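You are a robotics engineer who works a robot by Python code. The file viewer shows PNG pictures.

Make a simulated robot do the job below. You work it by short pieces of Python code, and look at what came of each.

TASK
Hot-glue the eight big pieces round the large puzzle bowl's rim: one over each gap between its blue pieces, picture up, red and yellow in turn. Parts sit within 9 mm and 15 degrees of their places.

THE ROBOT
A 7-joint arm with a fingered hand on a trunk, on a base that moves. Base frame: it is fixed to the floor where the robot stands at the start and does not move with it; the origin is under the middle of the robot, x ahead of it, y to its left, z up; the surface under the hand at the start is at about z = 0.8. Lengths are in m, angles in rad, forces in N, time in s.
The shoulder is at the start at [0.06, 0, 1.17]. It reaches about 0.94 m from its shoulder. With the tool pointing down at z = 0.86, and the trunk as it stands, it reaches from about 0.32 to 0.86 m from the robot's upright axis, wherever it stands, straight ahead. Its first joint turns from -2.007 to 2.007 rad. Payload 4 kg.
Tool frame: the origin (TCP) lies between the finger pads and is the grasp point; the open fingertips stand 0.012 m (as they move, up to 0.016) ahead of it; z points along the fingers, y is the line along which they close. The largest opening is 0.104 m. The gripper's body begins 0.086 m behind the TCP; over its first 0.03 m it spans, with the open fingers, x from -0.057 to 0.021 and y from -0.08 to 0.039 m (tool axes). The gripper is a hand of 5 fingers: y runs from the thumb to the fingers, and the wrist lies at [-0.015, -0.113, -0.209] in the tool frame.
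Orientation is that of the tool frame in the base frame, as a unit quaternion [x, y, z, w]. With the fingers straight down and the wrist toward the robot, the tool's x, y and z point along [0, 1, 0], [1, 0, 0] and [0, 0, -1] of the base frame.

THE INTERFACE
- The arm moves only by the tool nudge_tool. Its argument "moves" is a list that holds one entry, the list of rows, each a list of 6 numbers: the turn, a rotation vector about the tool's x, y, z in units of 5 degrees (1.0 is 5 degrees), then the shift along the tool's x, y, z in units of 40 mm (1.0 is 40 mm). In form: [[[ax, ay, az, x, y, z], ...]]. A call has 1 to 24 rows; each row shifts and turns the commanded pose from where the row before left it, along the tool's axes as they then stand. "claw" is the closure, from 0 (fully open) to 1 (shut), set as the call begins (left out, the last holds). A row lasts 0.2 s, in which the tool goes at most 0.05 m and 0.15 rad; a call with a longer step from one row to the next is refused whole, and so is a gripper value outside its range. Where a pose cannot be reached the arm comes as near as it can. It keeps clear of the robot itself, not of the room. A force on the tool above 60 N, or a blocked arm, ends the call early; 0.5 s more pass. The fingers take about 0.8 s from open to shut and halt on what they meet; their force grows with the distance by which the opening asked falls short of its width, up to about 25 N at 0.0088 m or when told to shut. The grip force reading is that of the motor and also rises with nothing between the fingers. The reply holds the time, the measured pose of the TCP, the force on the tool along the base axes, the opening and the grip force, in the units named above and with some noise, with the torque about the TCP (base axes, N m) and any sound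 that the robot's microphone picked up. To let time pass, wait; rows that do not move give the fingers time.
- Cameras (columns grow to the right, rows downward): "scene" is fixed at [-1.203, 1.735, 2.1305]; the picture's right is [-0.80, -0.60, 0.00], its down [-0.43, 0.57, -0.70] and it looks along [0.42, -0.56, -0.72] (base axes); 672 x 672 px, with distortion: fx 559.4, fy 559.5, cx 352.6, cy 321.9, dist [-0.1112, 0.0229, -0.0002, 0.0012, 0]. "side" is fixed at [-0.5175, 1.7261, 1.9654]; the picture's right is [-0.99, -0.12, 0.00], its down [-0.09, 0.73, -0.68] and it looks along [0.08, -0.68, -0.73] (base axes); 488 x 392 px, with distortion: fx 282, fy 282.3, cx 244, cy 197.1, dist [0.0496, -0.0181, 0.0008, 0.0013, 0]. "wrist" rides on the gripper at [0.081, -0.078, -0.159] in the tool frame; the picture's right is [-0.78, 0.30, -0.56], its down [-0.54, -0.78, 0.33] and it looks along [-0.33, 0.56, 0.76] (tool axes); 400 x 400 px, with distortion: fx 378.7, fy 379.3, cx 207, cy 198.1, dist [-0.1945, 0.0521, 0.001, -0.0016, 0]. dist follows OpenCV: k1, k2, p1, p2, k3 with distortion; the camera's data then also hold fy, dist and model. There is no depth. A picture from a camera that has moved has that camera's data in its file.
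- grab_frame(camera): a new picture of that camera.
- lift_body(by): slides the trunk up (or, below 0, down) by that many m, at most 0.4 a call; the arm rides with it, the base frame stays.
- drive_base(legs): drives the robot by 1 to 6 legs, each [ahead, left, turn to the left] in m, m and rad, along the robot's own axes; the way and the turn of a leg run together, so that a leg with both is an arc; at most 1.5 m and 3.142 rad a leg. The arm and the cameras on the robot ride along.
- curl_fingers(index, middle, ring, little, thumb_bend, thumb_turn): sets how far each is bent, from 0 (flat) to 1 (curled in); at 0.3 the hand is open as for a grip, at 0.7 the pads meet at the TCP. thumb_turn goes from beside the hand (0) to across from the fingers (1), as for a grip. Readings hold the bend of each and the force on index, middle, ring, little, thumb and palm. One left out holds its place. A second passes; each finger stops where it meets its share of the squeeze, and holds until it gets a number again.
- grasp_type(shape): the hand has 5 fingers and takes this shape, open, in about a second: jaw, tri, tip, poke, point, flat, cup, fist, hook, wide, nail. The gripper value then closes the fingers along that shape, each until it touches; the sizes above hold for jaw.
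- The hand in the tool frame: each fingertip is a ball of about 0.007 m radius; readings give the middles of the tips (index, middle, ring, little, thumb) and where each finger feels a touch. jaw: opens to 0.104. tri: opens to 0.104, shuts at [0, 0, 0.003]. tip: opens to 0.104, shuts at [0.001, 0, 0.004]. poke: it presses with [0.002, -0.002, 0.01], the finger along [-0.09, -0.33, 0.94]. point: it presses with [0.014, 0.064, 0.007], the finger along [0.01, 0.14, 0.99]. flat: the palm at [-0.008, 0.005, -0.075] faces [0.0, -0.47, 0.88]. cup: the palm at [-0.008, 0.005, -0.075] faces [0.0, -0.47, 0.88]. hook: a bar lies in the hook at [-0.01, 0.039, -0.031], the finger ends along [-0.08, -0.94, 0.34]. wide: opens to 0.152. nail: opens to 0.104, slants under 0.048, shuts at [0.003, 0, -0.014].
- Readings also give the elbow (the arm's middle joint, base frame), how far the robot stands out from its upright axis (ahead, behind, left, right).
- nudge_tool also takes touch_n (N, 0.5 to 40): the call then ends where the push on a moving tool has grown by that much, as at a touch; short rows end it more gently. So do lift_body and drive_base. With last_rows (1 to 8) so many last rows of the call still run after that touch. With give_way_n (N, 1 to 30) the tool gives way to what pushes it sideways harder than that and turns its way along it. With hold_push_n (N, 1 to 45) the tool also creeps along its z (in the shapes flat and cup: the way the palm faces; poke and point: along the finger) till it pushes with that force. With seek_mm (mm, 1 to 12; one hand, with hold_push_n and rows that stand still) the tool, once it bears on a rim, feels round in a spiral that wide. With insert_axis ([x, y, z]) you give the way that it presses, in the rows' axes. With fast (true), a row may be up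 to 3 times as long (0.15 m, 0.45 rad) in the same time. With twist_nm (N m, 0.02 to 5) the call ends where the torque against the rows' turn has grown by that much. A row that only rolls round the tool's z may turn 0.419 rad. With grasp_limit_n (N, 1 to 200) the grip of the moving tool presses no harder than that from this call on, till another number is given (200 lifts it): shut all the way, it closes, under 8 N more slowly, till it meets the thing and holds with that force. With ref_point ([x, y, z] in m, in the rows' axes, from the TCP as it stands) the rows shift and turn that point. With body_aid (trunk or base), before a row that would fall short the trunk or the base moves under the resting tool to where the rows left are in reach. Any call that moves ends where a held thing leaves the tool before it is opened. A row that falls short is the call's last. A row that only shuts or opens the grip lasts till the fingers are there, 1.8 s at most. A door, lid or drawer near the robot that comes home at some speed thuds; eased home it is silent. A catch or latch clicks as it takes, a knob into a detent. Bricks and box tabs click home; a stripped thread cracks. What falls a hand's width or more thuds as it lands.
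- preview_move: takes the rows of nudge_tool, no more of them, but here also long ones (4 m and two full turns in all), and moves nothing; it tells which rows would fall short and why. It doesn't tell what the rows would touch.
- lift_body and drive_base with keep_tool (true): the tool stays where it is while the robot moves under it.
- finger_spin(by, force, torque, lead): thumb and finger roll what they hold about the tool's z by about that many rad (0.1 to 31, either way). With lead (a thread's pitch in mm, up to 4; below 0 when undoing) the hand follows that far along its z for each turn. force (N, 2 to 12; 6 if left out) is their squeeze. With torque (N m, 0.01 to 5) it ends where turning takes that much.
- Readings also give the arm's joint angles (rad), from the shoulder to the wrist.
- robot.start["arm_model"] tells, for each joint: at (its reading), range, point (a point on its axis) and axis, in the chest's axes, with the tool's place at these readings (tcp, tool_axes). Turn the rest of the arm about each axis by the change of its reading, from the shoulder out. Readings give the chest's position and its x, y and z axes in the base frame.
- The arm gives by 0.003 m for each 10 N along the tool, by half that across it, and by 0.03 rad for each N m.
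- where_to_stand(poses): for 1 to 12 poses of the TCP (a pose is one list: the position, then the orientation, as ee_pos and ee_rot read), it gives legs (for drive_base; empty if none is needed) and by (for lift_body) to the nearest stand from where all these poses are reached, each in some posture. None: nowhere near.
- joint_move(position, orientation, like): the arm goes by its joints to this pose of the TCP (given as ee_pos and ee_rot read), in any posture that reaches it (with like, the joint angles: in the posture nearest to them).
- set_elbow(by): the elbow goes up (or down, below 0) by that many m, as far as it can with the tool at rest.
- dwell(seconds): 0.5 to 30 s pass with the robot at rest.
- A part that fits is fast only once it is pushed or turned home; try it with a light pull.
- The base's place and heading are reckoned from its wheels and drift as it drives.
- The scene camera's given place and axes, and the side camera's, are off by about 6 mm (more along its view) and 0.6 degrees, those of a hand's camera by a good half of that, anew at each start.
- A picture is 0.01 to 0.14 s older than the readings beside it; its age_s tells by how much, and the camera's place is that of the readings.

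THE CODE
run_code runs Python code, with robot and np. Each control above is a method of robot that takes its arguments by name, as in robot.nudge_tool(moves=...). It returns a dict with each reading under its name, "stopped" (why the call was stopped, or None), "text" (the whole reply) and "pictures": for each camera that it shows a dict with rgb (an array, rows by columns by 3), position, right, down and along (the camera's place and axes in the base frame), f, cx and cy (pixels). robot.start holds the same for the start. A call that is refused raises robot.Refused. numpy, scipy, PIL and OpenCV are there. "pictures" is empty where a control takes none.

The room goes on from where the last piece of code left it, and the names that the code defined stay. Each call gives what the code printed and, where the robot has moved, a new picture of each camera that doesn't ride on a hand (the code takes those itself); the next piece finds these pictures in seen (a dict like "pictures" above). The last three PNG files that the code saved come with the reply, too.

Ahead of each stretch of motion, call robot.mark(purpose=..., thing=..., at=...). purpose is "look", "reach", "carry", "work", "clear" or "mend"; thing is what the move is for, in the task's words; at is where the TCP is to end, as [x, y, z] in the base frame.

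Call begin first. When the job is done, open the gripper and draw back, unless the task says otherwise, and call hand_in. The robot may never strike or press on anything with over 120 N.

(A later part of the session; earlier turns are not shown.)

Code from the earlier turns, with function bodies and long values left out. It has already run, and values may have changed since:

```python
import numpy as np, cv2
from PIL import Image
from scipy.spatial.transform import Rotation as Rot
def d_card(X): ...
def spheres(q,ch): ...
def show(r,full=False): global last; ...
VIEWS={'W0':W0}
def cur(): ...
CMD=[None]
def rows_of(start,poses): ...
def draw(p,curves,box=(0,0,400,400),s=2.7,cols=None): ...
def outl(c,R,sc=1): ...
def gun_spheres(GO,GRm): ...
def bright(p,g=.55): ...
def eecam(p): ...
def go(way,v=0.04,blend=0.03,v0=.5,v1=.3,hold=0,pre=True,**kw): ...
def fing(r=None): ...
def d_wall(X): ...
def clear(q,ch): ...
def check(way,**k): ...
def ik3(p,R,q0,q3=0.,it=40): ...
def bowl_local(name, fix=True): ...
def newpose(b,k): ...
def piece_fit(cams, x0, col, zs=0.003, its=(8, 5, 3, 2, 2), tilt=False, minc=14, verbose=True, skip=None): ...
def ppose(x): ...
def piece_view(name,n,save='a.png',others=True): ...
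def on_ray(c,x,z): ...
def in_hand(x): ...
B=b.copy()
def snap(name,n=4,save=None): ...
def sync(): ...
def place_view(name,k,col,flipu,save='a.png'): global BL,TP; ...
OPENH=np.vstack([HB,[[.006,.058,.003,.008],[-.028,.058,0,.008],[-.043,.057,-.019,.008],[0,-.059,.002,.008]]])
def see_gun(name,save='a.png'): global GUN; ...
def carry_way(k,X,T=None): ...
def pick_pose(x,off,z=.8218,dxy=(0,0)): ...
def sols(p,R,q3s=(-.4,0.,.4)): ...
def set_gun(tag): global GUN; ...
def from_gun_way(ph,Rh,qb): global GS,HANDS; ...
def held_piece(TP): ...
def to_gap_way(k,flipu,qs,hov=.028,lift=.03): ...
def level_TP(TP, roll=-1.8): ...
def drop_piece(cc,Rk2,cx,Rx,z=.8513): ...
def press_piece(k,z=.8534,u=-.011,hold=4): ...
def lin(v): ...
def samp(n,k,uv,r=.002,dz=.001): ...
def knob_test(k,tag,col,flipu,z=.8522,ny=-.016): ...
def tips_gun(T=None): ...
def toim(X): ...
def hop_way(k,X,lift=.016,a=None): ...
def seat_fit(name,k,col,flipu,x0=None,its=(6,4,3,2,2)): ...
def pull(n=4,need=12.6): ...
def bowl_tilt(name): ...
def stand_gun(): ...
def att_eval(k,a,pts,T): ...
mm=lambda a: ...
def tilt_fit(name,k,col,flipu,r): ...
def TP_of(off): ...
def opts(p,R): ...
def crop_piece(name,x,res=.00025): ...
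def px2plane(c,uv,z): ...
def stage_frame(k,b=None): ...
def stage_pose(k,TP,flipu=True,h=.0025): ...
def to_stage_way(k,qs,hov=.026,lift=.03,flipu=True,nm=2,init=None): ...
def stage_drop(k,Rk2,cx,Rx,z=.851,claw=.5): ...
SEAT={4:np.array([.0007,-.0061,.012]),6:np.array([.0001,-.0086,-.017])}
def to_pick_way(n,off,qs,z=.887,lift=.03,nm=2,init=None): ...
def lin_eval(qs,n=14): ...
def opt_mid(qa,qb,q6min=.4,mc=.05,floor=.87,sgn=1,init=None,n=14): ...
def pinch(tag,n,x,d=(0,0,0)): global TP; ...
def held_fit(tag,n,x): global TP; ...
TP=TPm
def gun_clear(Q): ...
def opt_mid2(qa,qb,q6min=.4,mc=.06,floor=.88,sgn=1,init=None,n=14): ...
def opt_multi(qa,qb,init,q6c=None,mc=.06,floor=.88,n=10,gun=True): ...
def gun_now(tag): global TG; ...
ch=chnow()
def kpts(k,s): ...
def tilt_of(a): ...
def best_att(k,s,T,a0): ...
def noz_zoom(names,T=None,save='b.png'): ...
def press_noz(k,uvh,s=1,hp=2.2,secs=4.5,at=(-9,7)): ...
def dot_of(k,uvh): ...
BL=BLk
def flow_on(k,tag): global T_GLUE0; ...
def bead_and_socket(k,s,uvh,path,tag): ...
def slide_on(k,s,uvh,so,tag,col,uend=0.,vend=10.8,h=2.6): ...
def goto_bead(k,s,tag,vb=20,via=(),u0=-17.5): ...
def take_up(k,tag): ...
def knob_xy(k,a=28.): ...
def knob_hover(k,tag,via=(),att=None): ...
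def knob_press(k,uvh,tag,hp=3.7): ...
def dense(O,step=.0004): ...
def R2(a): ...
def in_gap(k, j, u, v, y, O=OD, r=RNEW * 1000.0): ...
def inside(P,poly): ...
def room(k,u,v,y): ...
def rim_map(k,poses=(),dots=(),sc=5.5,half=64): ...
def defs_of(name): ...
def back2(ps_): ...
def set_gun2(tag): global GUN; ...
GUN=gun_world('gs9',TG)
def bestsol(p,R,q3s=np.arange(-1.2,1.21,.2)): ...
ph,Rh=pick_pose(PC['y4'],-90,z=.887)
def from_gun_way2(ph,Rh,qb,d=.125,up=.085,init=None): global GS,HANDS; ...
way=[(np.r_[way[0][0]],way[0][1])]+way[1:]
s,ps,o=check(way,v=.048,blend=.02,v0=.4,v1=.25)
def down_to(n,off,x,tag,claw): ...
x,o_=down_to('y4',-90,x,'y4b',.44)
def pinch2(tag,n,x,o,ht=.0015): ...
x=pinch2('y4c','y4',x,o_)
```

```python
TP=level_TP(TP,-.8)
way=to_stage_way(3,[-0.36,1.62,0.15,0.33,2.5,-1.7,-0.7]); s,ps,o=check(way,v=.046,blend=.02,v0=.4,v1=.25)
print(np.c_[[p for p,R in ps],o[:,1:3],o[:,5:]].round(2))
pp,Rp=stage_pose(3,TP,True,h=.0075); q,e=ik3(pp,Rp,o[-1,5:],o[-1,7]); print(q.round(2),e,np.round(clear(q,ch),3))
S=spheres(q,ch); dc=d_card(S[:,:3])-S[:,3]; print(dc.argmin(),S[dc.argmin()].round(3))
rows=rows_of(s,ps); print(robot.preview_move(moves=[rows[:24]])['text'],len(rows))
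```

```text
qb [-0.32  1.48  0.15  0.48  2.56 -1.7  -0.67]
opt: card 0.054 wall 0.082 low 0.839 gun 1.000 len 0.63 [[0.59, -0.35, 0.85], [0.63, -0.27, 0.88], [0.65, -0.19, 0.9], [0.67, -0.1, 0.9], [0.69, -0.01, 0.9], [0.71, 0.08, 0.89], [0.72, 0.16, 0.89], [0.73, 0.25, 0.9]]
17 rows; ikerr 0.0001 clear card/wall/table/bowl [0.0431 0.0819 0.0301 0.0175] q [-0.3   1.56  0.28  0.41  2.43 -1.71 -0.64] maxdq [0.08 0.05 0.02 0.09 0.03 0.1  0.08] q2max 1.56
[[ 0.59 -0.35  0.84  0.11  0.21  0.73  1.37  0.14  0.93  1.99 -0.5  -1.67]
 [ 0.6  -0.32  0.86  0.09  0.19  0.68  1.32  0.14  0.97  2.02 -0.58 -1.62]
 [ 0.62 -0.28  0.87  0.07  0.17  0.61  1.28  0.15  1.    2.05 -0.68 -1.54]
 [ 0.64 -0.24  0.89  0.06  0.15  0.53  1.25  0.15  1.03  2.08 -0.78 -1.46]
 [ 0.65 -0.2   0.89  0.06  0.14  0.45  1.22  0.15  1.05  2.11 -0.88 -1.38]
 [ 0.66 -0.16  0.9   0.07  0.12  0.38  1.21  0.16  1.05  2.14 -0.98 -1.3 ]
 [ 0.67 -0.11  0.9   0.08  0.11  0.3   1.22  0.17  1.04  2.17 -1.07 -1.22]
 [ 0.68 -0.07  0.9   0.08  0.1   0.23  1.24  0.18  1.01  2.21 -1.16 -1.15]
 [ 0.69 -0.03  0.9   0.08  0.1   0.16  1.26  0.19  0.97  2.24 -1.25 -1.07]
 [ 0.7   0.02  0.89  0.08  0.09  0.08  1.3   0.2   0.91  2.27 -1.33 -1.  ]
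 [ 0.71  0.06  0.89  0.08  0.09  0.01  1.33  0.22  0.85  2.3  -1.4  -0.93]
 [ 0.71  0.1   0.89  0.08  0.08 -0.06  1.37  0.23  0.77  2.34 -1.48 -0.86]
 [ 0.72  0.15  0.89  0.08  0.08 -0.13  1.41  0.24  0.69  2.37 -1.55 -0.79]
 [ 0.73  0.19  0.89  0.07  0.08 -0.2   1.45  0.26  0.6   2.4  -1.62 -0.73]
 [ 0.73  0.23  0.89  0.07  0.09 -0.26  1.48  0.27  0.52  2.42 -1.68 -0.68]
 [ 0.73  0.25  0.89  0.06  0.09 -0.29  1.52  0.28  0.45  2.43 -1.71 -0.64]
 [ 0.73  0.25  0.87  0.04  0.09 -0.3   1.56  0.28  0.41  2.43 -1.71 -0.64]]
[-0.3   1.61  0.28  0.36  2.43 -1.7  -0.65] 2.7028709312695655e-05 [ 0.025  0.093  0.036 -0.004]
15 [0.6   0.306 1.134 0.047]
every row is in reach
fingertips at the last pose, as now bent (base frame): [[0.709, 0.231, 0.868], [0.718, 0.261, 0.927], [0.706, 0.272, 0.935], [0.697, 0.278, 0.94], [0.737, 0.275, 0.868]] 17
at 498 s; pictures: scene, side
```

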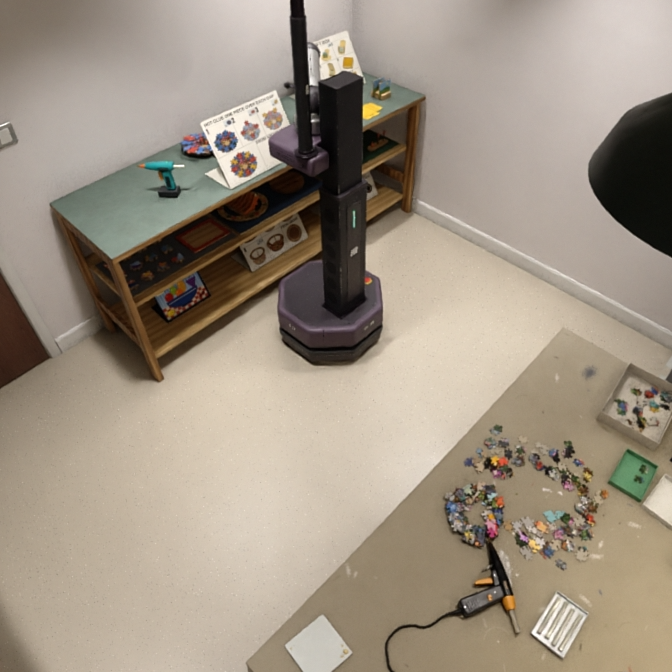

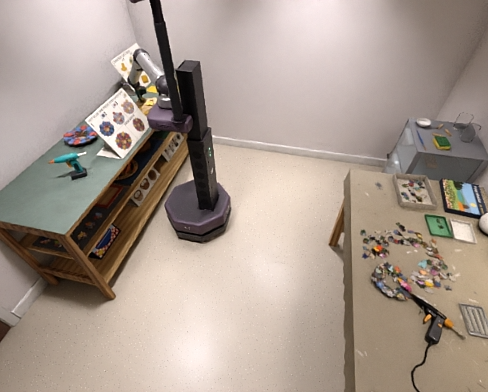

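```python
robot.mark(purpose='carry',thing='yellow piece to the rim',at=way[-1][0].round(3).tolist())
go(way,v=.046,blend=.02,v0=.4,v1=.25); sync(); fing()
cc,Rk2,cx,Rx=place_view('y4d',3,'y',True)
```

```text
t 502.6 p [0.7235, 0.2523, 0.8724] F [-0.5, -0.5, -0.1] w 0.0373 g 6.8 ff [7.7, 0.0, 0.0, 0.0, 7.1, 0.0] stop None
  err [-0.0022 -0.0007  0.0012] [0.0006 0.0041 0.0056] q [-0.291, 1.539, 0.279, 0.464, 2.431, -1.684, -0.634]
   ['touch: [[0.0, 0.0219, 0.004], -, -, -, [0.0001, -0.0216, 0.0037]]']
  t 502.6 bend [0.56, 1.0, 1.0, 1.0, 0.55, 1.0] ff [7.7, 0.0, 0.0, 0.0, 7.1, 0.0] F [-0.5, -0.5, -0.1] tq [-0.02, -0.01, 0.02] 
   tips [[-0.0002, 0.0251, 0.0036], [-0.0093, -0.002, -0.0593], [-0.0252, -0.0037, -0.0662], [-0.0376, -0.0047, -0.0711], [0.0, -0.0263, 0.003]] 
   touch: [[0.0, 0.0219, 0.004], -, -, -, [0.0001, -0.0216, 0.0037]]
bowl local d(mm) [0.9 0.7 0.3] dphi 0.47 n 362 med 0.37
piece y [0.7223 0.2518 0.8669] ypr [-31.8   2.3   0.8] n [85] med 0.43
piece in gap frame (u,v,h) mm [ 3.5  9.3 28.7] ypr [0.2 2.3 0.8] TP [-0.6  1.2  4.7]
at 503 s; pictures: scene, side, a.png
```

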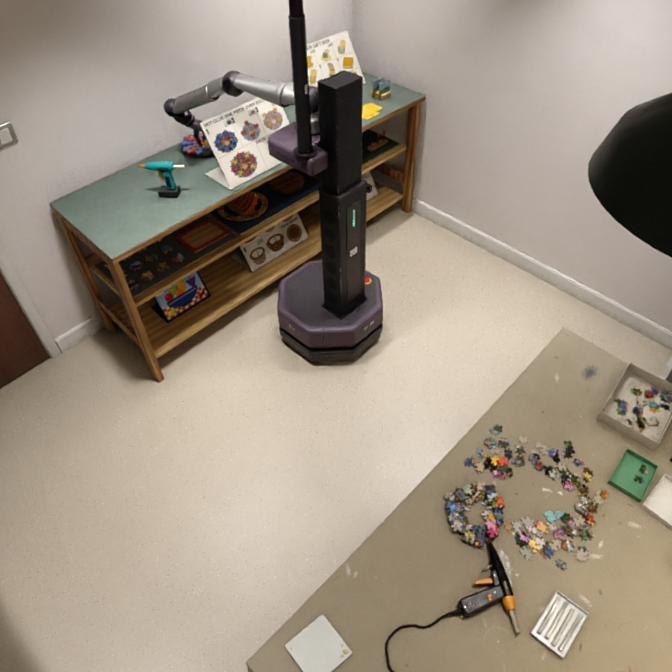

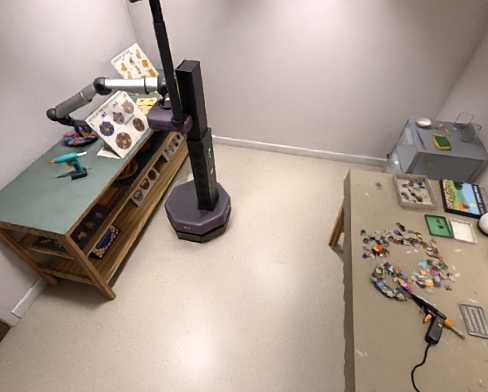

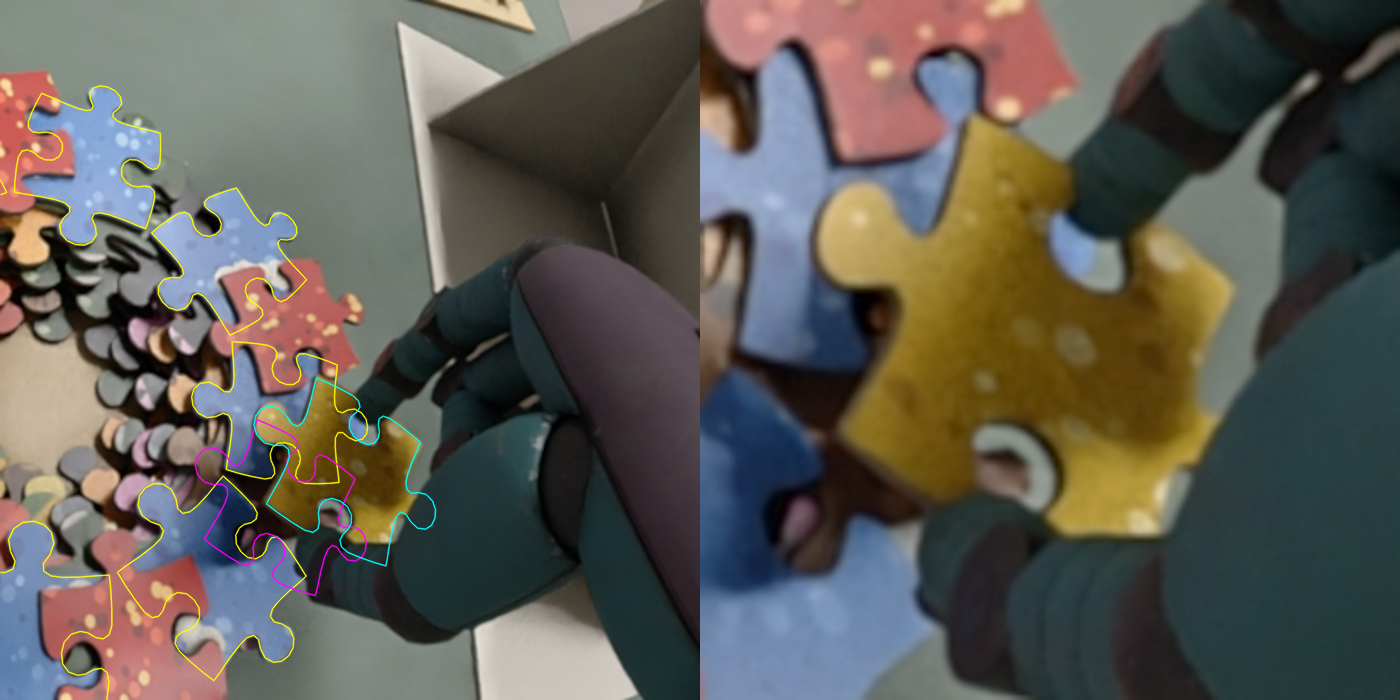

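```python
def stage_down(k,Rk2,cx,Rx,tag,z=.8505):
    cs,Rs=stage_frame(k,BL); Rs=Rs@np.diag([-1,-1,1.]) if Rs[:,0]@Rk2[:,0]<0 else Rs
    p,R=CMD[0]; dy=Rot.from_matrix(Rs.T@Rx).as_euler('ZYX')[0]; Rz=Rot.from_euler('z',-dy).as_matrix()
    pn=cs+Rz@(p-cx); pn[2]=z
    robot.mark(purpose='carry',thing='yellow piece onto the rim',at=pn.round(3).tolist())
    go([(pn+[0,0,.008],Rz@R),(pn,Rz@R)],v=.011,blend=.004,v0=.8,v1=.35)
    cc,Rk2,cx,Rx=place_view(tag,k,'y',True); Rk=newpose(BL,k)[1]; e=Rk.T@(cx-cc)*1e3; y=np.degrees(Rot.from_matrix(Rk2.T@Rx).as_euler('ZYX')[0])
    print('room',room(k,e[0],e[1],y).round(1)); return e,y
def let_go(k,tag,e,y,claw=.5):
    robot.mark(purpose='clear',thing='yellow piece',at=cur()[0].round(3).tolist())
    show(robot.nudge_tool(moves=[[[0.]*6]],claw=claw))
    global BL
    snap(tag); BL=bowl_local(tag); r=seat_fit(tag,k,'y',True,[e[0]*1e-3,e[1]*1e-3,np.radians(y)],its=(8,6,4,3,2,2)); SEAT[k]=r
    tilt_fit(tag,k,'y',True,r); print('room',room(k,r[0]*1e3,r[1]*1e3,np.degrees(r[2])).round(1))
B[:]=BL; B[2]=.8379
e,y=stage_down(3,Rk2,cx,Rx,'y4e')
```

```text
t 503.8 p [0.7254, 0.2525, 0.8516] F [-0.2, -0.2, 0.5] w 0.0373 g 7.0 ff [7.7, 0.0, 0.1, 0.0, 7.1, 0.1] stop None
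  err [-0.0007 -0.0012  0.0011] [-0.0008 -0.0008  0.0035] q [-0.304, 1.616, 0.283, 0.363, 2.423, -1.698, -0.654]
   ['touch: [[0.0006, 0.0208, 0.0046], -, -, -, [0.0001, -0.0225, 0.0035]]']
bowl local d(mm) [-0.5 -0.1  0.3] dphi 0.01 n 329 med 0.38
piece y [0.7255 0.2522 0.8469] ypr [-33.    2.9  -0.9] n [78] med 0.45
piece in gap frame (u,v,h) mm [0.6 6.9 8.6] ypr [-1.1  2.9 -0.9] TP [-0.   0.9  4.7]
room [14.1  2.9]
at 504 s; pictures: scene, side, a.png
```

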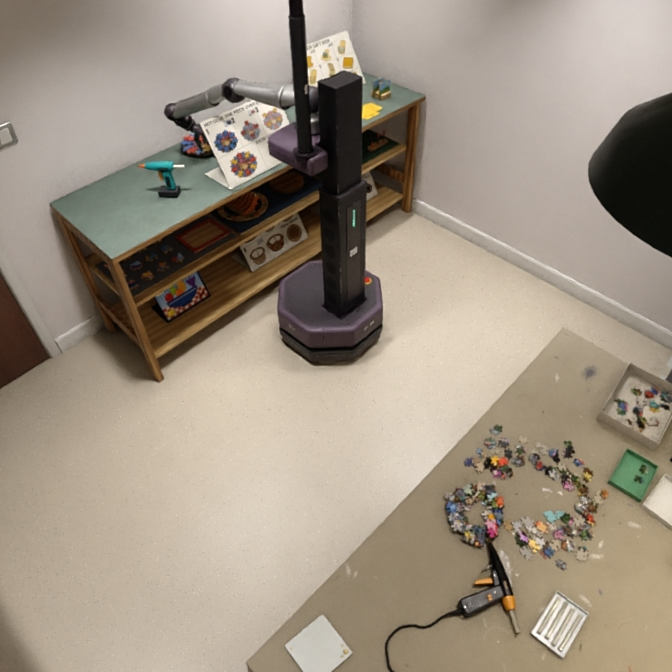

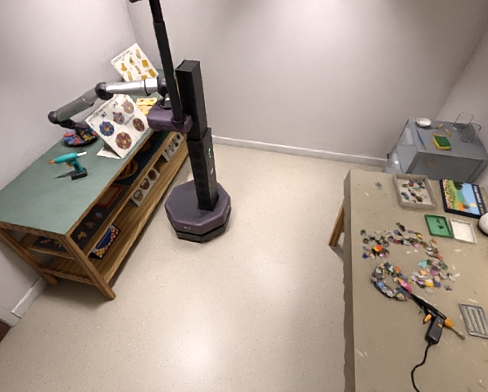

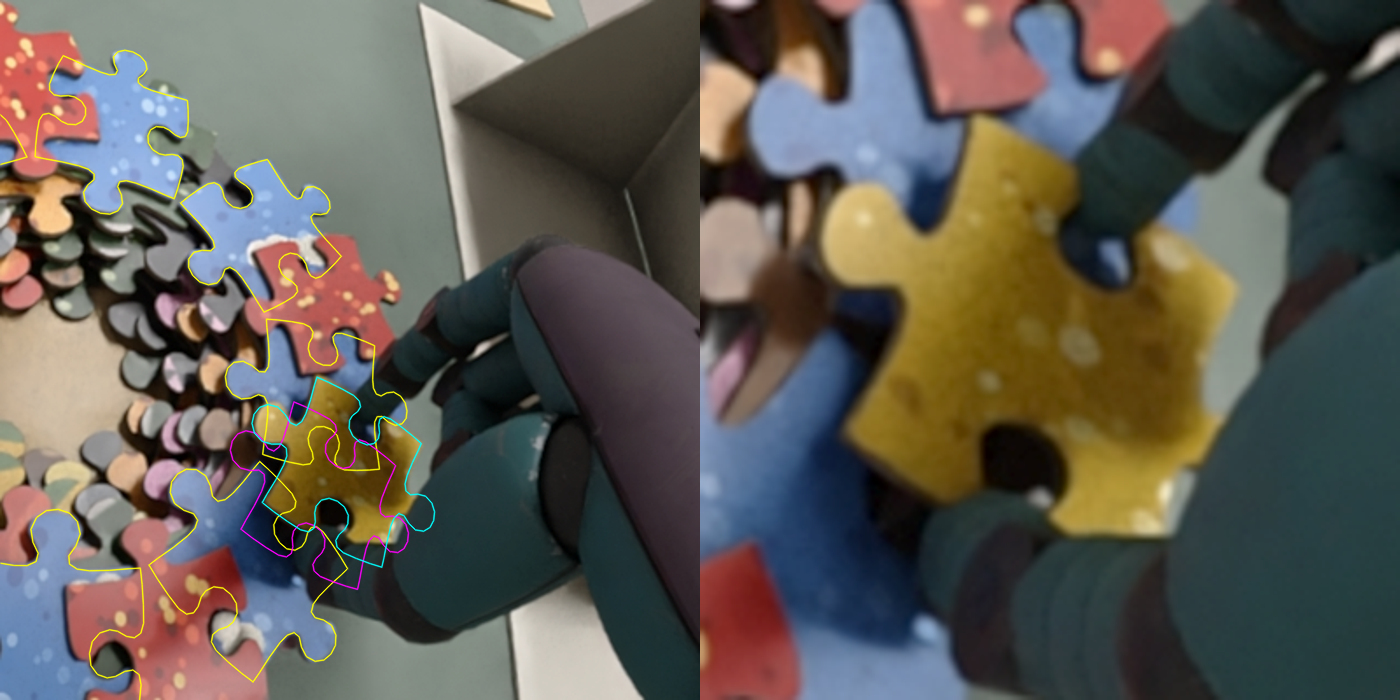

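```python
let_go(3,'y4f',e,y)
```

```text
t 505.3 p [0.7254, 0.2526, 0.8513] F [0.4, -0.1, 0.4] w 0.0522 g 0.0 ff [0.0, 0.0, 0.0, 0.1, 0.0, 0.0] stop None
bowl local d(mm) [-0.6 -0.2  0.4] dphi 0.01 n 339 med 0.37
piece y [0.7261 0.2531 0.8407] ypr [-32.4   0.   -0. ] n [108] med 0.53
seat (u,v) mm [0.5 5.7] yaw -0.4
piece y [0.7275 0.2535 0.8427] ypr [-32.1   0.2  -0.4] n [109] med 0.33
y4f [-0.5  4.7  4.4] [-0.1  0.2 -0.4]
room [12.7  3.9]
at 505 s; pictures: scene, side, b.png
```

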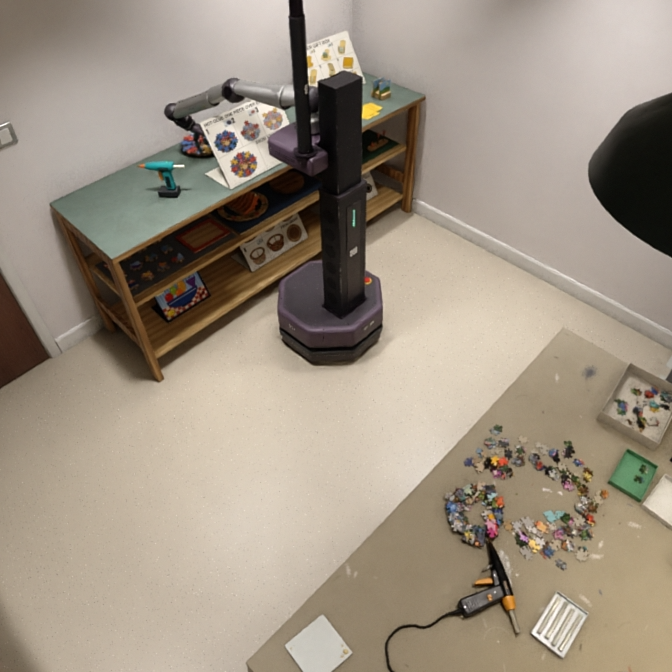

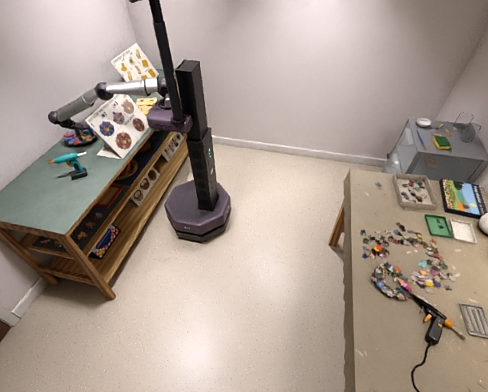

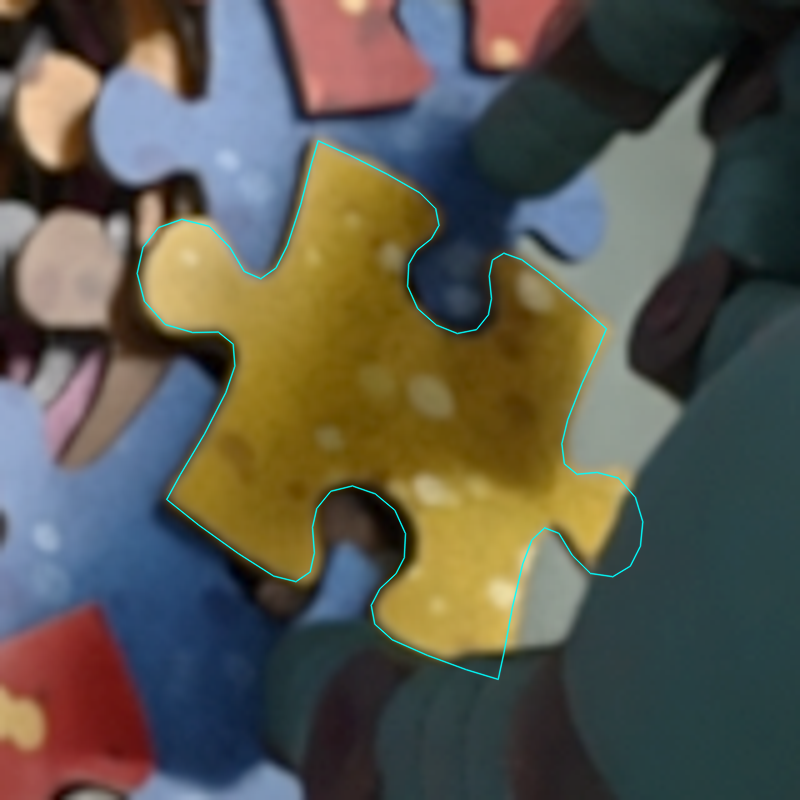

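```python
way=to_pick_way('y3',205,[0.62,1.42,0.1,0.87,2.3,-1.12,-0.97]); s,ps,o=check(way,v=.046,blend=.02,v0=.25,v1=.25)
print(np.c_[[p for p,R in ps],o[:,1:3],o[:,5:]].round(2)); print(robot.preview_move(moves=[rows_of(s,ps)[:24]])['text'])
```

```text
qb [ 0.67  1.28  0.1   0.97  2.3  -1.19 -0.97]
opt: card 0.047 wall 0.088 low 0.865 gun 1.000 len 0.60 [[0.73, 0.25, 0.88], [0.71, 0.18, 0.89], [0.68, 0.09, 0.89], [0.65, 0.01, 0.89], [0.62, -0.07, 0.89], [0.58, -0.15, 0.89], [0.54, -0.22, 0.89], [0.49, -0.29, 0.89]]
16 rows; ikerr 0.0002 clear card/wall/table/bowl [0.0417 0.0879 0.0555 0.0156] q [ 0.66  1.28  0.08  0.97  2.32 -1.18 -0.97] maxdq [0.08 0.06 0.02 0.09 0.01 0.05 0.03] q2max 1.58
[[ 0.73  0.25  0.87  0.04  0.09 -0.3   1.58  0.28  0.39  2.42 -1.71 -0.65]
 [ 0.72  0.23  0.88  0.06  0.09 -0.25  1.52  0.28  0.48  2.43 -1.7  -0.66]
 [ 0.71  0.18  0.89  0.07  0.09 -0.17  1.47  0.27  0.58  2.42 -1.67 -0.67]
 [ 0.7   0.14  0.89  0.08  0.09 -0.1   1.42  0.26  0.66  2.42 -1.65 -0.68]
 [ 0.69  0.1   0.89  0.08  0.1  -0.02  1.39  0.25  0.74  2.42 -1.62 -0.7 ]
 [ 0.67  0.06  0.9   0.08  0.1   0.05  1.35  0.23  0.81  2.42 -1.58 -0.71]
 [ 0.65  0.01  0.9   0.08  0.12  0.12  1.33  0.22  0.87  2.41 -1.55 -0.73]
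 [ 0.63 -0.03  0.9   0.07  0.13  0.19  1.31  0.2   0.91  2.4  -1.5  -0.76]
 [ 0.62 -0.07  0.89  0.06  0.14  0.26  1.29  0.18  0.94  2.39 -1.46 -0.78]
 [ 0.6  -0.11  0.89  0.06  0.15  0.33  1.28  0.16  0.97  2.37 -1.41 -0.81]
 [ 0.58 -0.15  0.89  0.06  0.17  0.4   1.28  0.14  0.98  2.36 -1.36 -0.85]
 [ 0.56 -0.19  0.89  0.05  0.19  0.47  1.27  0.13  0.98  2.35 -1.31 -0.88]
 [ 0.54 -0.23  0.89  0.06  0.21  0.54  1.27  0.11  0.98  2.34 -1.26 -0.91]
 [ 0.52 -0.26  0.89  0.07  0.23  0.59  1.28  0.1   0.98  2.33 -1.22 -0.94]
 [ 0.5  -0.28  0.89  0.09  0.24  0.63  1.28  0.09  0.97  2.32 -1.2  -0.96]
 [ 0.49 -0.29  0.89  0.1   0.25  0.66  1.28  0.08  0.97  2.32 -1.18 -0.97]]
every row is in reach
fingertips at the last pose, as now bent (base frame): [[0.464, -0.315, 0.884], [0.489, -0.284, 0.934], [0.481, -0.269, 0.941], [0.476, -0.26, 0.948], [0.517, -0.273, 0.883]]
at 505 s; pictures: scene, side
```

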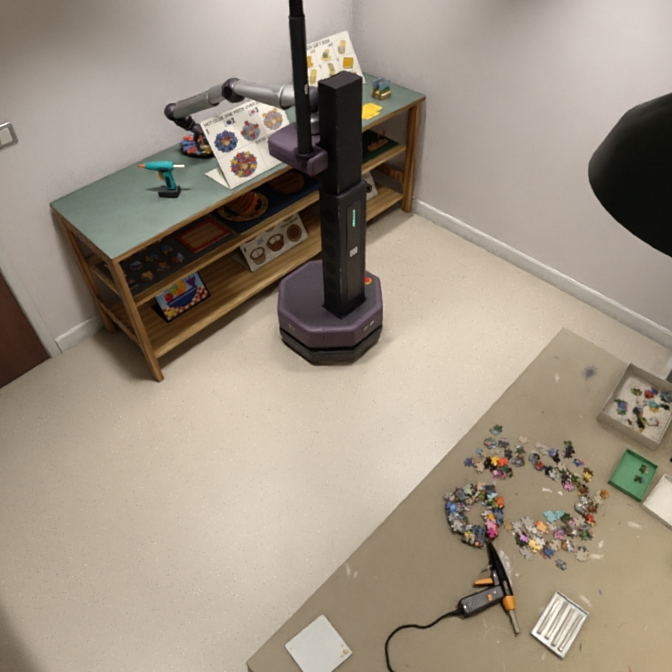

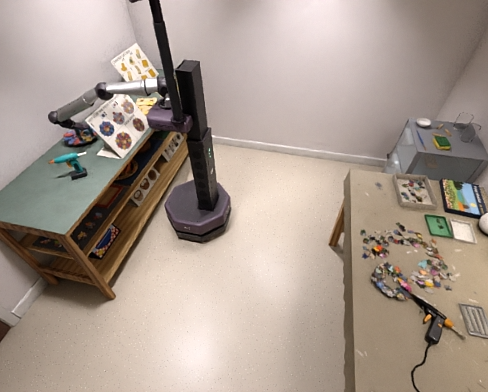

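```python
for k,off in [(7,205),(7,200),(7,210),(5,26),(5,-26),(1,90)]:
    print('stage',k,off,bestsol(*stage_pose(k,TP_of(off),True,h=.007)))
p_,R_=stage_pose(7,TP_of(205),True,h=.007); q=ik3(p_,R_,[0.03,1.42,0.2,0.79,2.54,-0.3,-2.67],.2)[0]; S=spheres(q,ch); dw=d_wall(S[:,:3])-S[:,3]; print(dw.argmin()-28,dw[28:].round(3))
```

```text
stage 7 205 [([0.054, 0.02], [-0.05, 1.41, -0.0, 0.78, -0.14, 0.27, 0.18]), ([0.053, 0.02], [0.03, 1.42, 0.2, 0.78, 2.56, -0.3, -2.7])]
stage 7 200 [([0.054, 0.02], [-0.07, 1.41, -0.0, 0.78, -0.36, 0.29, 0.48]), ([0.053, 0.02], [0.01, 1.42, 0.2, 0.78, 2.39, -0.33, -2.45])]
stage 7 210 [([0.054, 0.021], [-0.04, 1.42, -0.0, 0.77, 0.1, 0.27, -0.13]), ([0.053, 0.021], [-0.11, 1.43, -0.2, 0.77, -2.6, -0.3, 2.75])]
stage 5 26 [([0.032, 0.11], [0.17, 1.58, -0.0, 0.42, 0.69, 1.34, -1.98]), ([0.032, 0.11], [0.17, 1.58, -0.0, 0.42, -2.45, -1.34, 1.16])]
stage 5 -26 [([0.033, 0.118], [0.14, 1.25, -0.0, 1.17, 1.17, 0.52, -1.81]), ([0.033, 0.118], [0.14, 1.25, -0.0, 1.17, -1.97, -0.52, 1.34])]
stage 1 90 [([0.041, 0.054], [-0.25, 1.44, 0.2, 0.74, -1.09, 0.68, 1.46]), ([0.041, 0.054], [-0.25, 1.44, 0.2, 0.74, 2.05, -0.68, -1.69])]
12 [0.127 0.135 0.144 0.102 0.058 0.032 0.032 0.028 0.067 0.07  0.071 0.095 0.02  0.039 0.042 0.044 0.073]
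at 505 s; pictures: none, as the robot has not moved
```

```python
robot.mark(purpose='reach',thing='yellow piece',at=way[-1][0].round(3).tolist())
go(way,v=.046,blend=.02,v0=.25,v1=.25); sync()
x=piece_view('y3a','y3',others=False); x=on_ray(eecam(VIEWS['y3a']),x,.8165); print(x)
```

```text
t 509.9 p [0.4904, -0.2942, 0.8863] F [0.0, 0.2, -0.2] w 0.0522 g 0.0 ff [0.1, 0.0, 0.0, 0.0, 0.0, 0.1] stop None
  err [-0.0011  0.0001 -0.0007] [-0.0014  0.0011  0.0007] q [0.653, 1.269, 0.077, 0.986, 2.32, -1.175, -0.965]
piece y [ 0.494  -0.2926  0.818 ] ypr [13.2  0.  -0. ] n [117] med 0.45
[ 0.4932 -0.2925  0.8165  0.2302  0.     -0.    ]
at 510 s; pictures: scene, side, a.png
```

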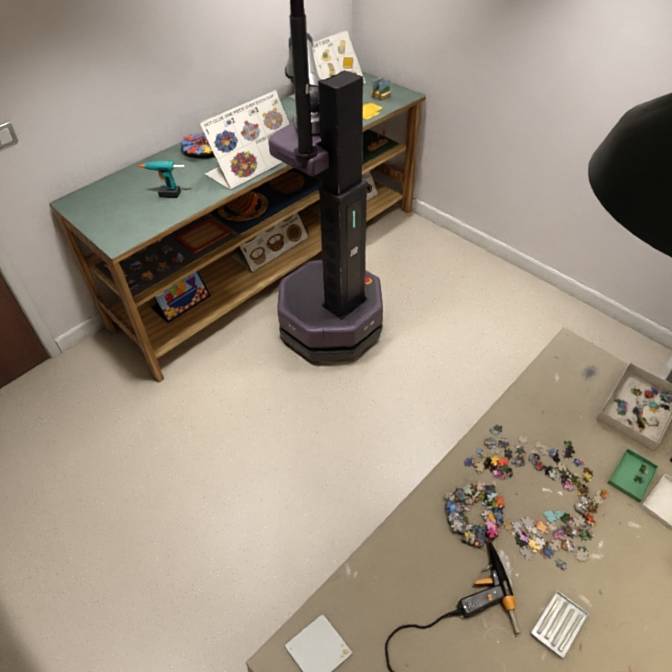

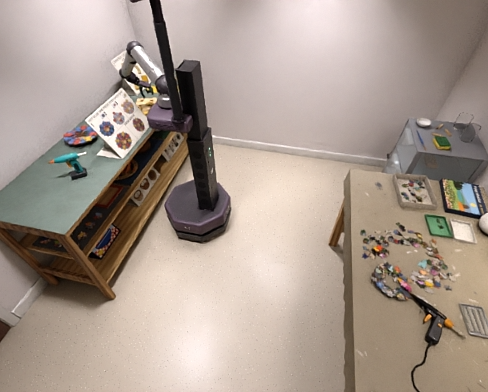

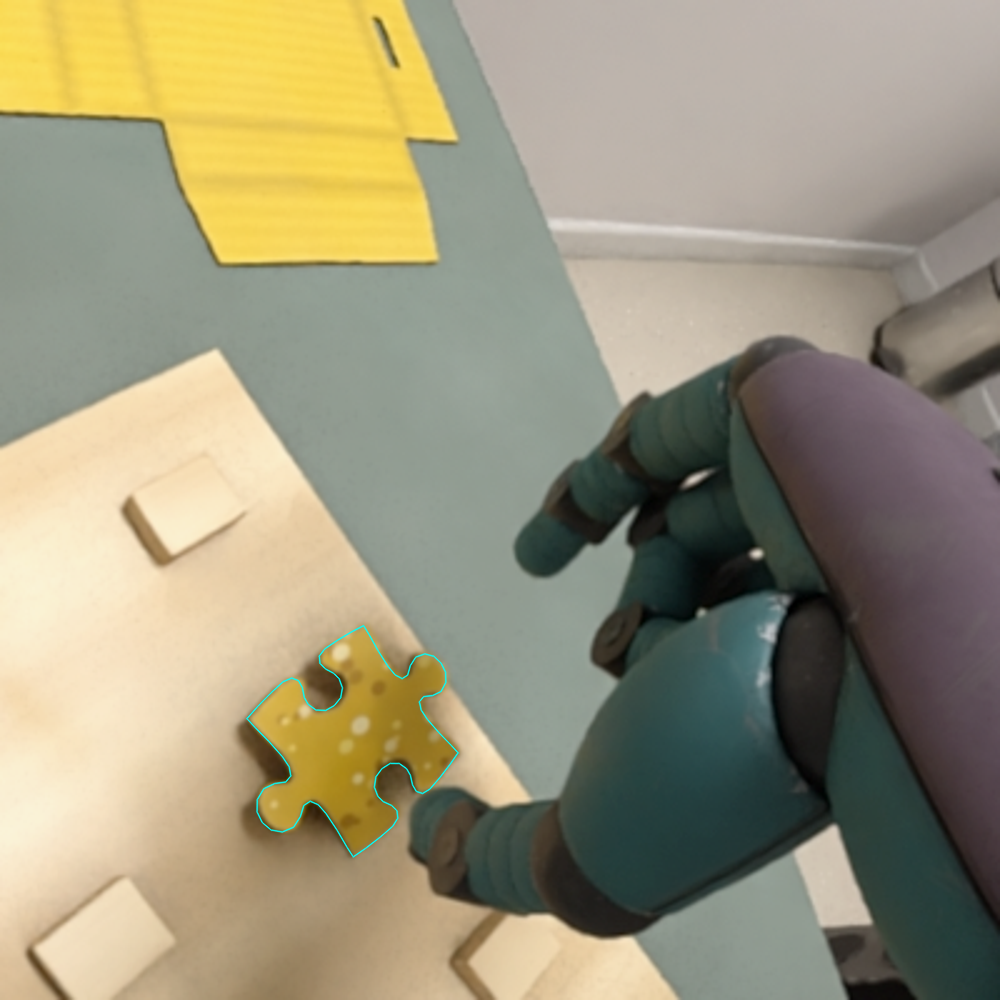

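```python
x,o_=down_to('y3',205,x,'y3b',.40)
```

```text
t 511.3 p [0.493, -0.2908, 0.8211] F [-0.4, 0.1, -0.2] w 0.0598 g 0.0 ff [0.1, 0.0, 0.0, 0.1, 0.0, 0.0] stop None
  err [-0.0002  0.0017 -0.0009] [ 0.0003  0.0046 -0.0007] q [0.639, 1.414, 0.063, 0.887, 2.321, -1.143, -0.929]
piece y [ 0.4934 -0.2912  0.817 ] ypr [13.7  0.  -0. ] n [120] med 0.44
tips in piece frame mm [[-35.9, -15.3, 1.7], [35.0, 16.7, -0.2]]
  t 511.3 bend [0.46, 0.93, 0.95, 0.96, 0.49, 1.0] ff [0.1, 0.0, 0.0, 0.1, 0.0, 0.0] F [-0.4, 0.1, -0.2] tq [-0.02, 0.01, 0.03] 
   tips [[-0.0004, 0.0388, 0.0037], [-0.0093, -0.0046, -0.0464], [-0.0246, -0.007, -0.0555], [-0.0357, -0.0076, -0.062], [-0.0001, -0.039, 0.0029]]
at 511 s; pictures: scene, side, a.png
```

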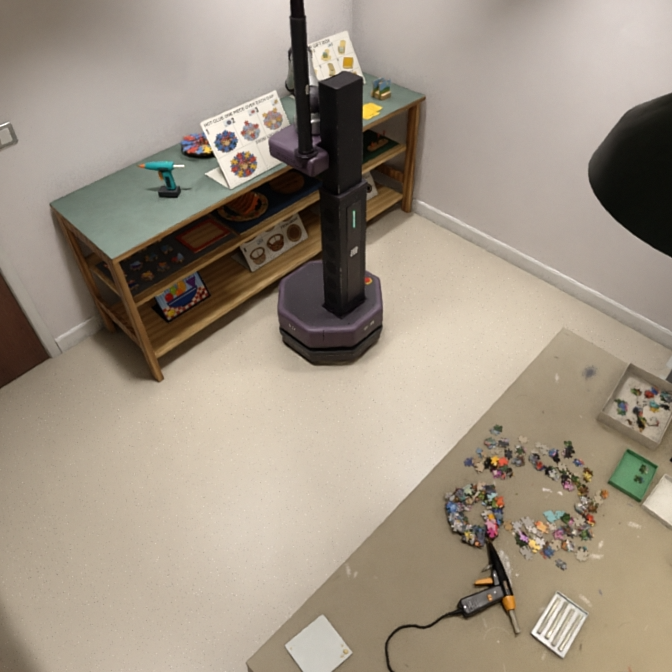

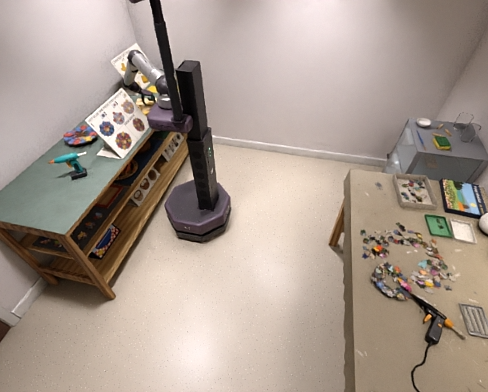

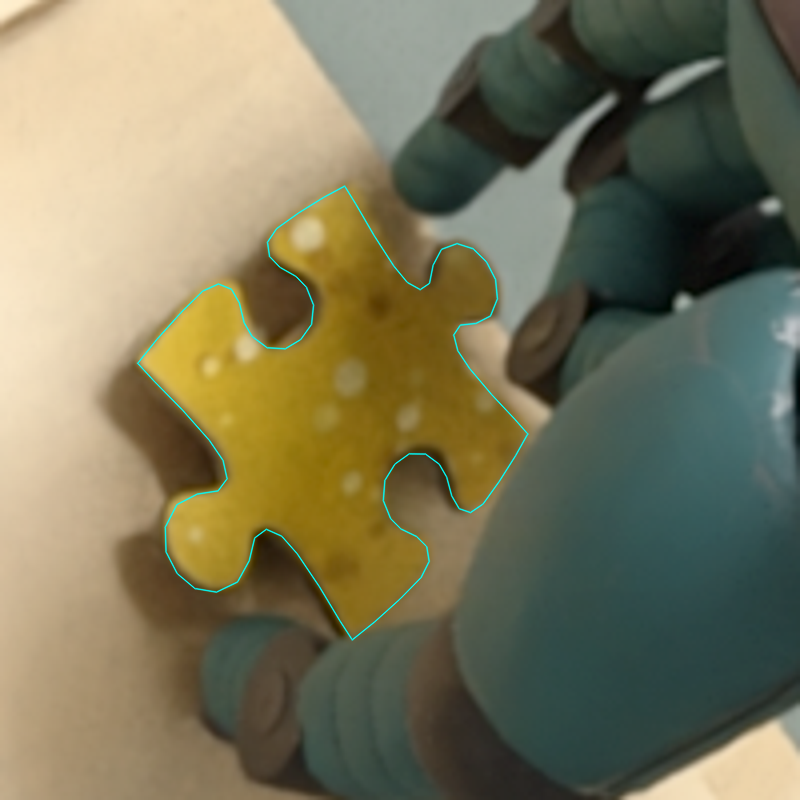

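```python
x=pinch2('y3c','y3',x,o_,ht=.0012)
```

```text
d [ 0.6 -0.6  0.4]
t 512.8 p [0.4926, -0.2926, 0.8226] F [0.8, -0.2, 0.2] w 0.0416 g 7.2 ff [6.9, 0.0, 0.0, 0.0, 6.8, 0.1] stop None
  t 512.8 bend [0.53, 0.96, 0.98, 0.99, 0.54, 1.0] ff [6.9, 0.0, 0.0, 0.0, 6.8, 0.1] F [0.8, -0.2, 0.2] tq [-0.01, 0.0, -0.01] 
   tips [[-0.0001, 0.0287, 0.0042], [-0.0088, -0.0042, -0.0524], [-0.0255, -0.0069, -0.0593], [-0.0361, -0.0086, -0.0659], [0.0002, -0.0285, 0.0034]] 
   touch: [[0.0014, 0.0245, 0.0037], -, -, -, [-0.0005, -0.025, 0.0031]]
piece y [ 0.4931 -0.2932  0.817 ] ypr [14.2  0.2  0.4] n [97] med 0.52
tips in piece frame mm [[-26.8, -10.9, 2.4], [25.6, 12.1, 1.3]]
TP [-0.1  0.4  5. ]
at 513 s; pictures: scene, side, a.png
```

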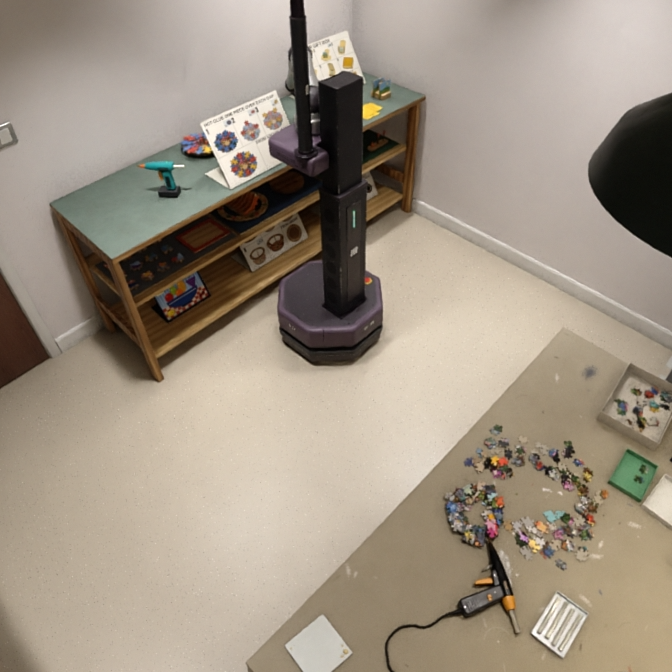

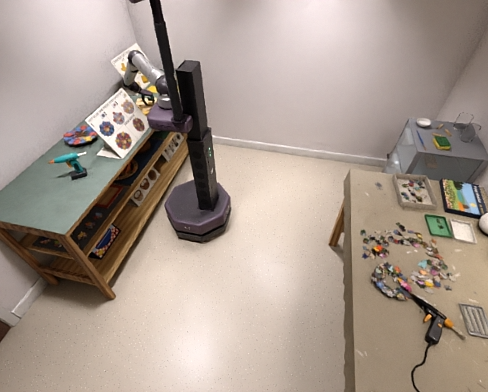

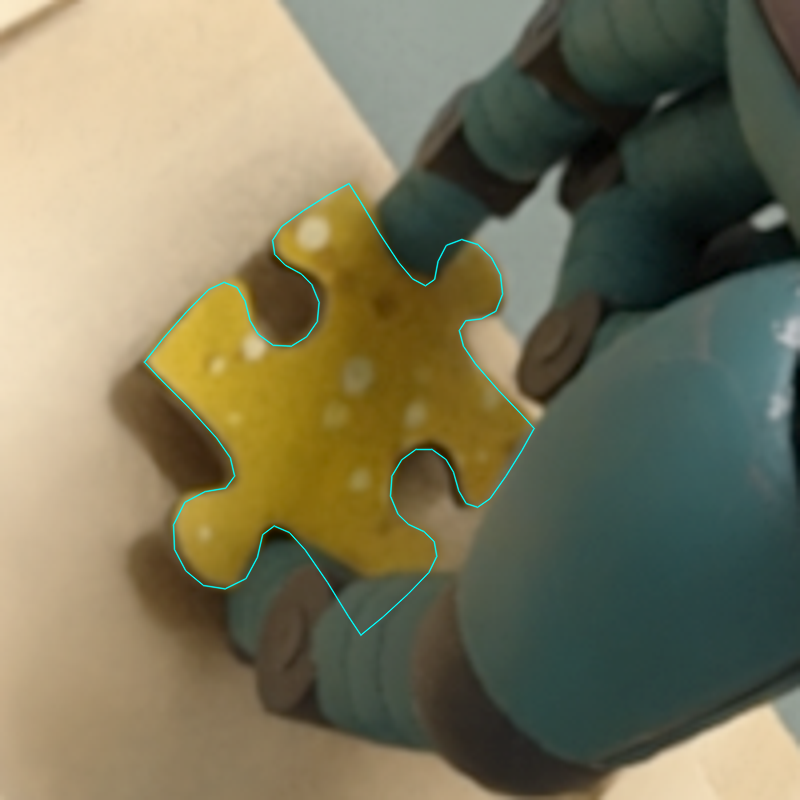

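```python
TP=level_TP(TP,-.8)
way=to_stage_way(7,[0.03,1.42,0.3,0.78,2.4,-0.33,-2.5]); s,ps,o=check(way,v=.046,blend=.02,v0=.4,v1=.25)
print(np.c_[[p for p,R in ps],o[:,1:5],o[:,5:]].round(2))
pp,Rp=stage_pose(7,TP,True,h=.0075); q,e=ik3(pp,Rp,o[-1,5:],o[-1,7]); print(q.round(2),e,np.round(clear(q,ch),3))
rows=rows_of(s,ps+[(pp,Rp)]); print(robot.preview_move(moves=[rows[:24]])['text'],len(rows))
```

```text
qb [ 0.07  1.33  0.3   0.83  2.44 -0.39 -2.63]
opt: card 0.052 wall 0.022 low 0.841 gun 1.000 len 0.60 [[0.49, -0.29, 0.85], [0.56, -0.24, 0.88], [0.62, -0.17, 0.9], [0.68, -0.11, 0.9], [0.73, -0.05, 0.9], [0.78, 0.02, 0.89], [0.83, 0.09, 0.89], [0.87, 0.16, 0.9]]
20 rows; ikerr 0.0001 clear card/wall/table/bowl [0.0536 0.0218 0.0324 0.0175] q [ 0.17  1.44  0.61  0.81  1.94 -0.47 -2.42] maxdq [0.04 0.04 0.04 0.04 0.03 0.05 0.11] q2max 1.44
[[ 0.5  -0.29  0.85  0.08  0.24  0.03  0.36  0.64  1.36  0.07  0.92  2.32 -1.15 -0.95]
 [ 0.52 -0.27  0.86  0.07  0.22  0.05  0.35  0.61  1.32  0.09  0.96  2.3  -1.14 -1.01]
 [ 0.55 -0.25  0.87  0.06  0.2   0.06  0.33  0.57  1.28  0.11  1.    2.27 -1.11 -1.07]
 [ 0.57 -0.23  0.88  0.05  0.18  0.07  0.32  0.53  1.25  0.13  1.03  2.24 -1.08 -1.14]
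 [ 0.6  -0.2   0.89  0.06  0.16  0.07  0.3   0.49  1.22  0.16  1.06  2.22 -1.06 -1.21]
 [ 0.62 -0.18  0.9   0.06  0.15  0.08  0.28  0.46  1.2   0.18  1.08  2.19 -1.03 -1.28]
 [ 0.64 -0.15  0.9   0.07  0.14  0.08  0.25  0.43  1.19  0.21  1.09  2.16 -0.99 -1.35]
 [ 0.67 -0.13  0.9   0.08  0.13  0.08  0.22  0.41  1.18  0.24  1.1   2.14 -0.95 -1.43]
 [ 0.69 -0.1   0.9   0.08  0.12  0.08  0.19  0.39  1.18  0.27  1.1   2.11 -0.91 -1.5 ]
 [ 0.71 -0.08  0.9   0.08  0.11  0.08  0.16  0.36  1.19  0.3   1.09  2.09 -0.87 -1.58]
 [ 0.73 -0.05  0.9   0.08  0.11  0.08  0.13  0.34  1.21  0.33  1.07  2.07 -0.82 -1.67]
 [ 0.75 -0.02  0.9   0.09  0.11  0.08  0.1   0.32  1.22  0.37  1.05  2.05 -0.78 -1.76]
 [ 0.77  0.    0.89  0.09  0.1   0.08  0.08  0.3   1.25  0.4   1.02  2.03 -0.73 -1.85]
 [ 0.79  0.03  0.89  0.09  0.08  0.07  0.05  0.28  1.27  0.44  1.    2.01 -0.69 -1.95]
 [ 0.81  0.06  0.89  0.09  0.07  0.07  0.04  0.26  1.29  0.48  0.96  2.   -0.65 -2.05]
 [ 0.83  0.09  0.89  0.09  0.05  0.08  0.04  0.24  1.32  0.52  0.93  1.99 -0.6  -2.15]
 [ 0.85  0.12  0.89  0.08  0.04  0.08  0.04  0.22  1.35  0.56  0.89  1.97 -0.56 -2.26]
 [ 0.86  0.14  0.89  0.08  0.03  0.08  0.04  0.2   1.37  0.6   0.86  1.96 -0.52 -2.36]
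 [ 0.87  0.16  0.89  0.07  0.02  0.07  0.03  0.18  1.41  0.61  0.83  1.95 -0.49 -2.42]
 [ 0.87  0.16  0.87  0.06  0.02  0.06  0.02  0.17  1.44  0.61  0.81  1.94 -0.47 -2.42]]
[ 0.16  1.49  0.61  0.77  1.94 -0.45 -2.43] 1.631520731877234e-05 [ 0.046  0.022  0.036 -0.004]
every row is in reach
fingertips at the last pose, as now bent (base frame): [[0.899, 0.158, 0.847], [0.865, 0.153, 0.902], [0.86, 0.138, 0.91], [0.857, 0.127, 0.916], [0.843, 0.166, 0.847]] 21
at 513 s; pictures: scene, side
```

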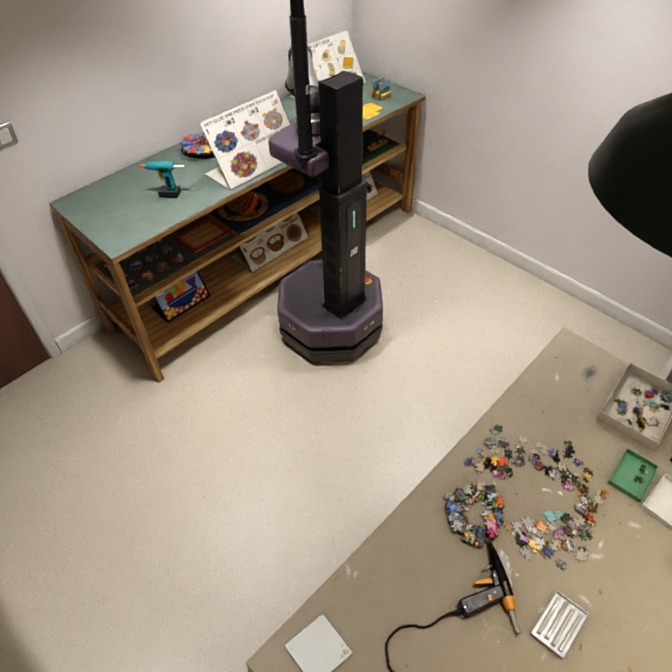

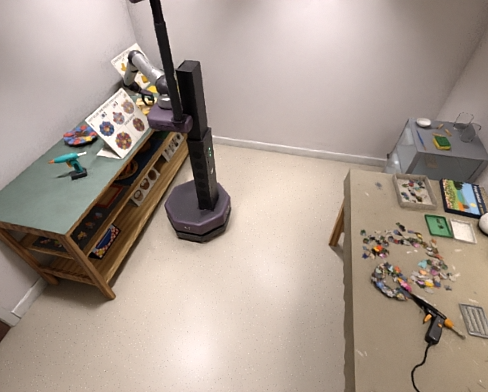

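```python
robot.mark(purpose='carry',thing='yellow piece to the rim',at=way[-1][0].round(3).tolist())
go(way,v=.046,blend=.02,v0=.3,v1=.2); sync(); fing()
cc,Rk2,cx,Rx=place_view('y3d',7,'y',True)
```

```text
t 518.6 p [0.8702, 0.1609, 0.873] F [0.5, 1.2, -0.3] w 0.0413 g 6.7 ff [7.8, 0.0, 0.1, 0.0, 7.9, 0.0] stop None
  err [-0.0008 -0.001   0.0016] [-0.0016  0.0027 -0.0024] q [0.173, 1.438, 0.613, 0.808, 1.934, -0.473, -2.41]
   ['touch: [[0.001, 0.0247, 0.0048], -, -, -, [-0.0014, -0.0262, 0.0026]]']
  t 518.6 bend [0.54, 1.0, 1.0, 1.0, 0.54, 1.0] ff [7.8, 0.0, 0.1, 0.0, 7.9, 0.0] F [0.5, 1.2, -0.3] tq [-0.01, -0.01, -0.03] 
   tips [[-0.0003, 0.0274, 0.0044], [-0.0092, -0.0019, -0.0584], [-0.0258, -0.0039, -0.0666], [-0.0374, -0.0058, -0.0709], [0.0002, -0.0285, 0.0034]] 
   touch: [[0.001, 0.0247, 0.0048], -, -, -, [-0.0014, -0.0262, 0.0026]]
bowl local d(mm) [-0.5 -1.   0.6] dphi 0.04 n 174 med 0.35
piece y [0.8708 0.161  0.8677] ypr [147.9   0.6  -0.1] n [93] med 0.52
piece in gap frame (u,v,h) mm [ 1.5 -6.7 29.2] ypr [-0.2  0.6 -0.1] TP [-0.1 -0.1  5. ]
at 519 s; pictures: scene, side, a.png
```

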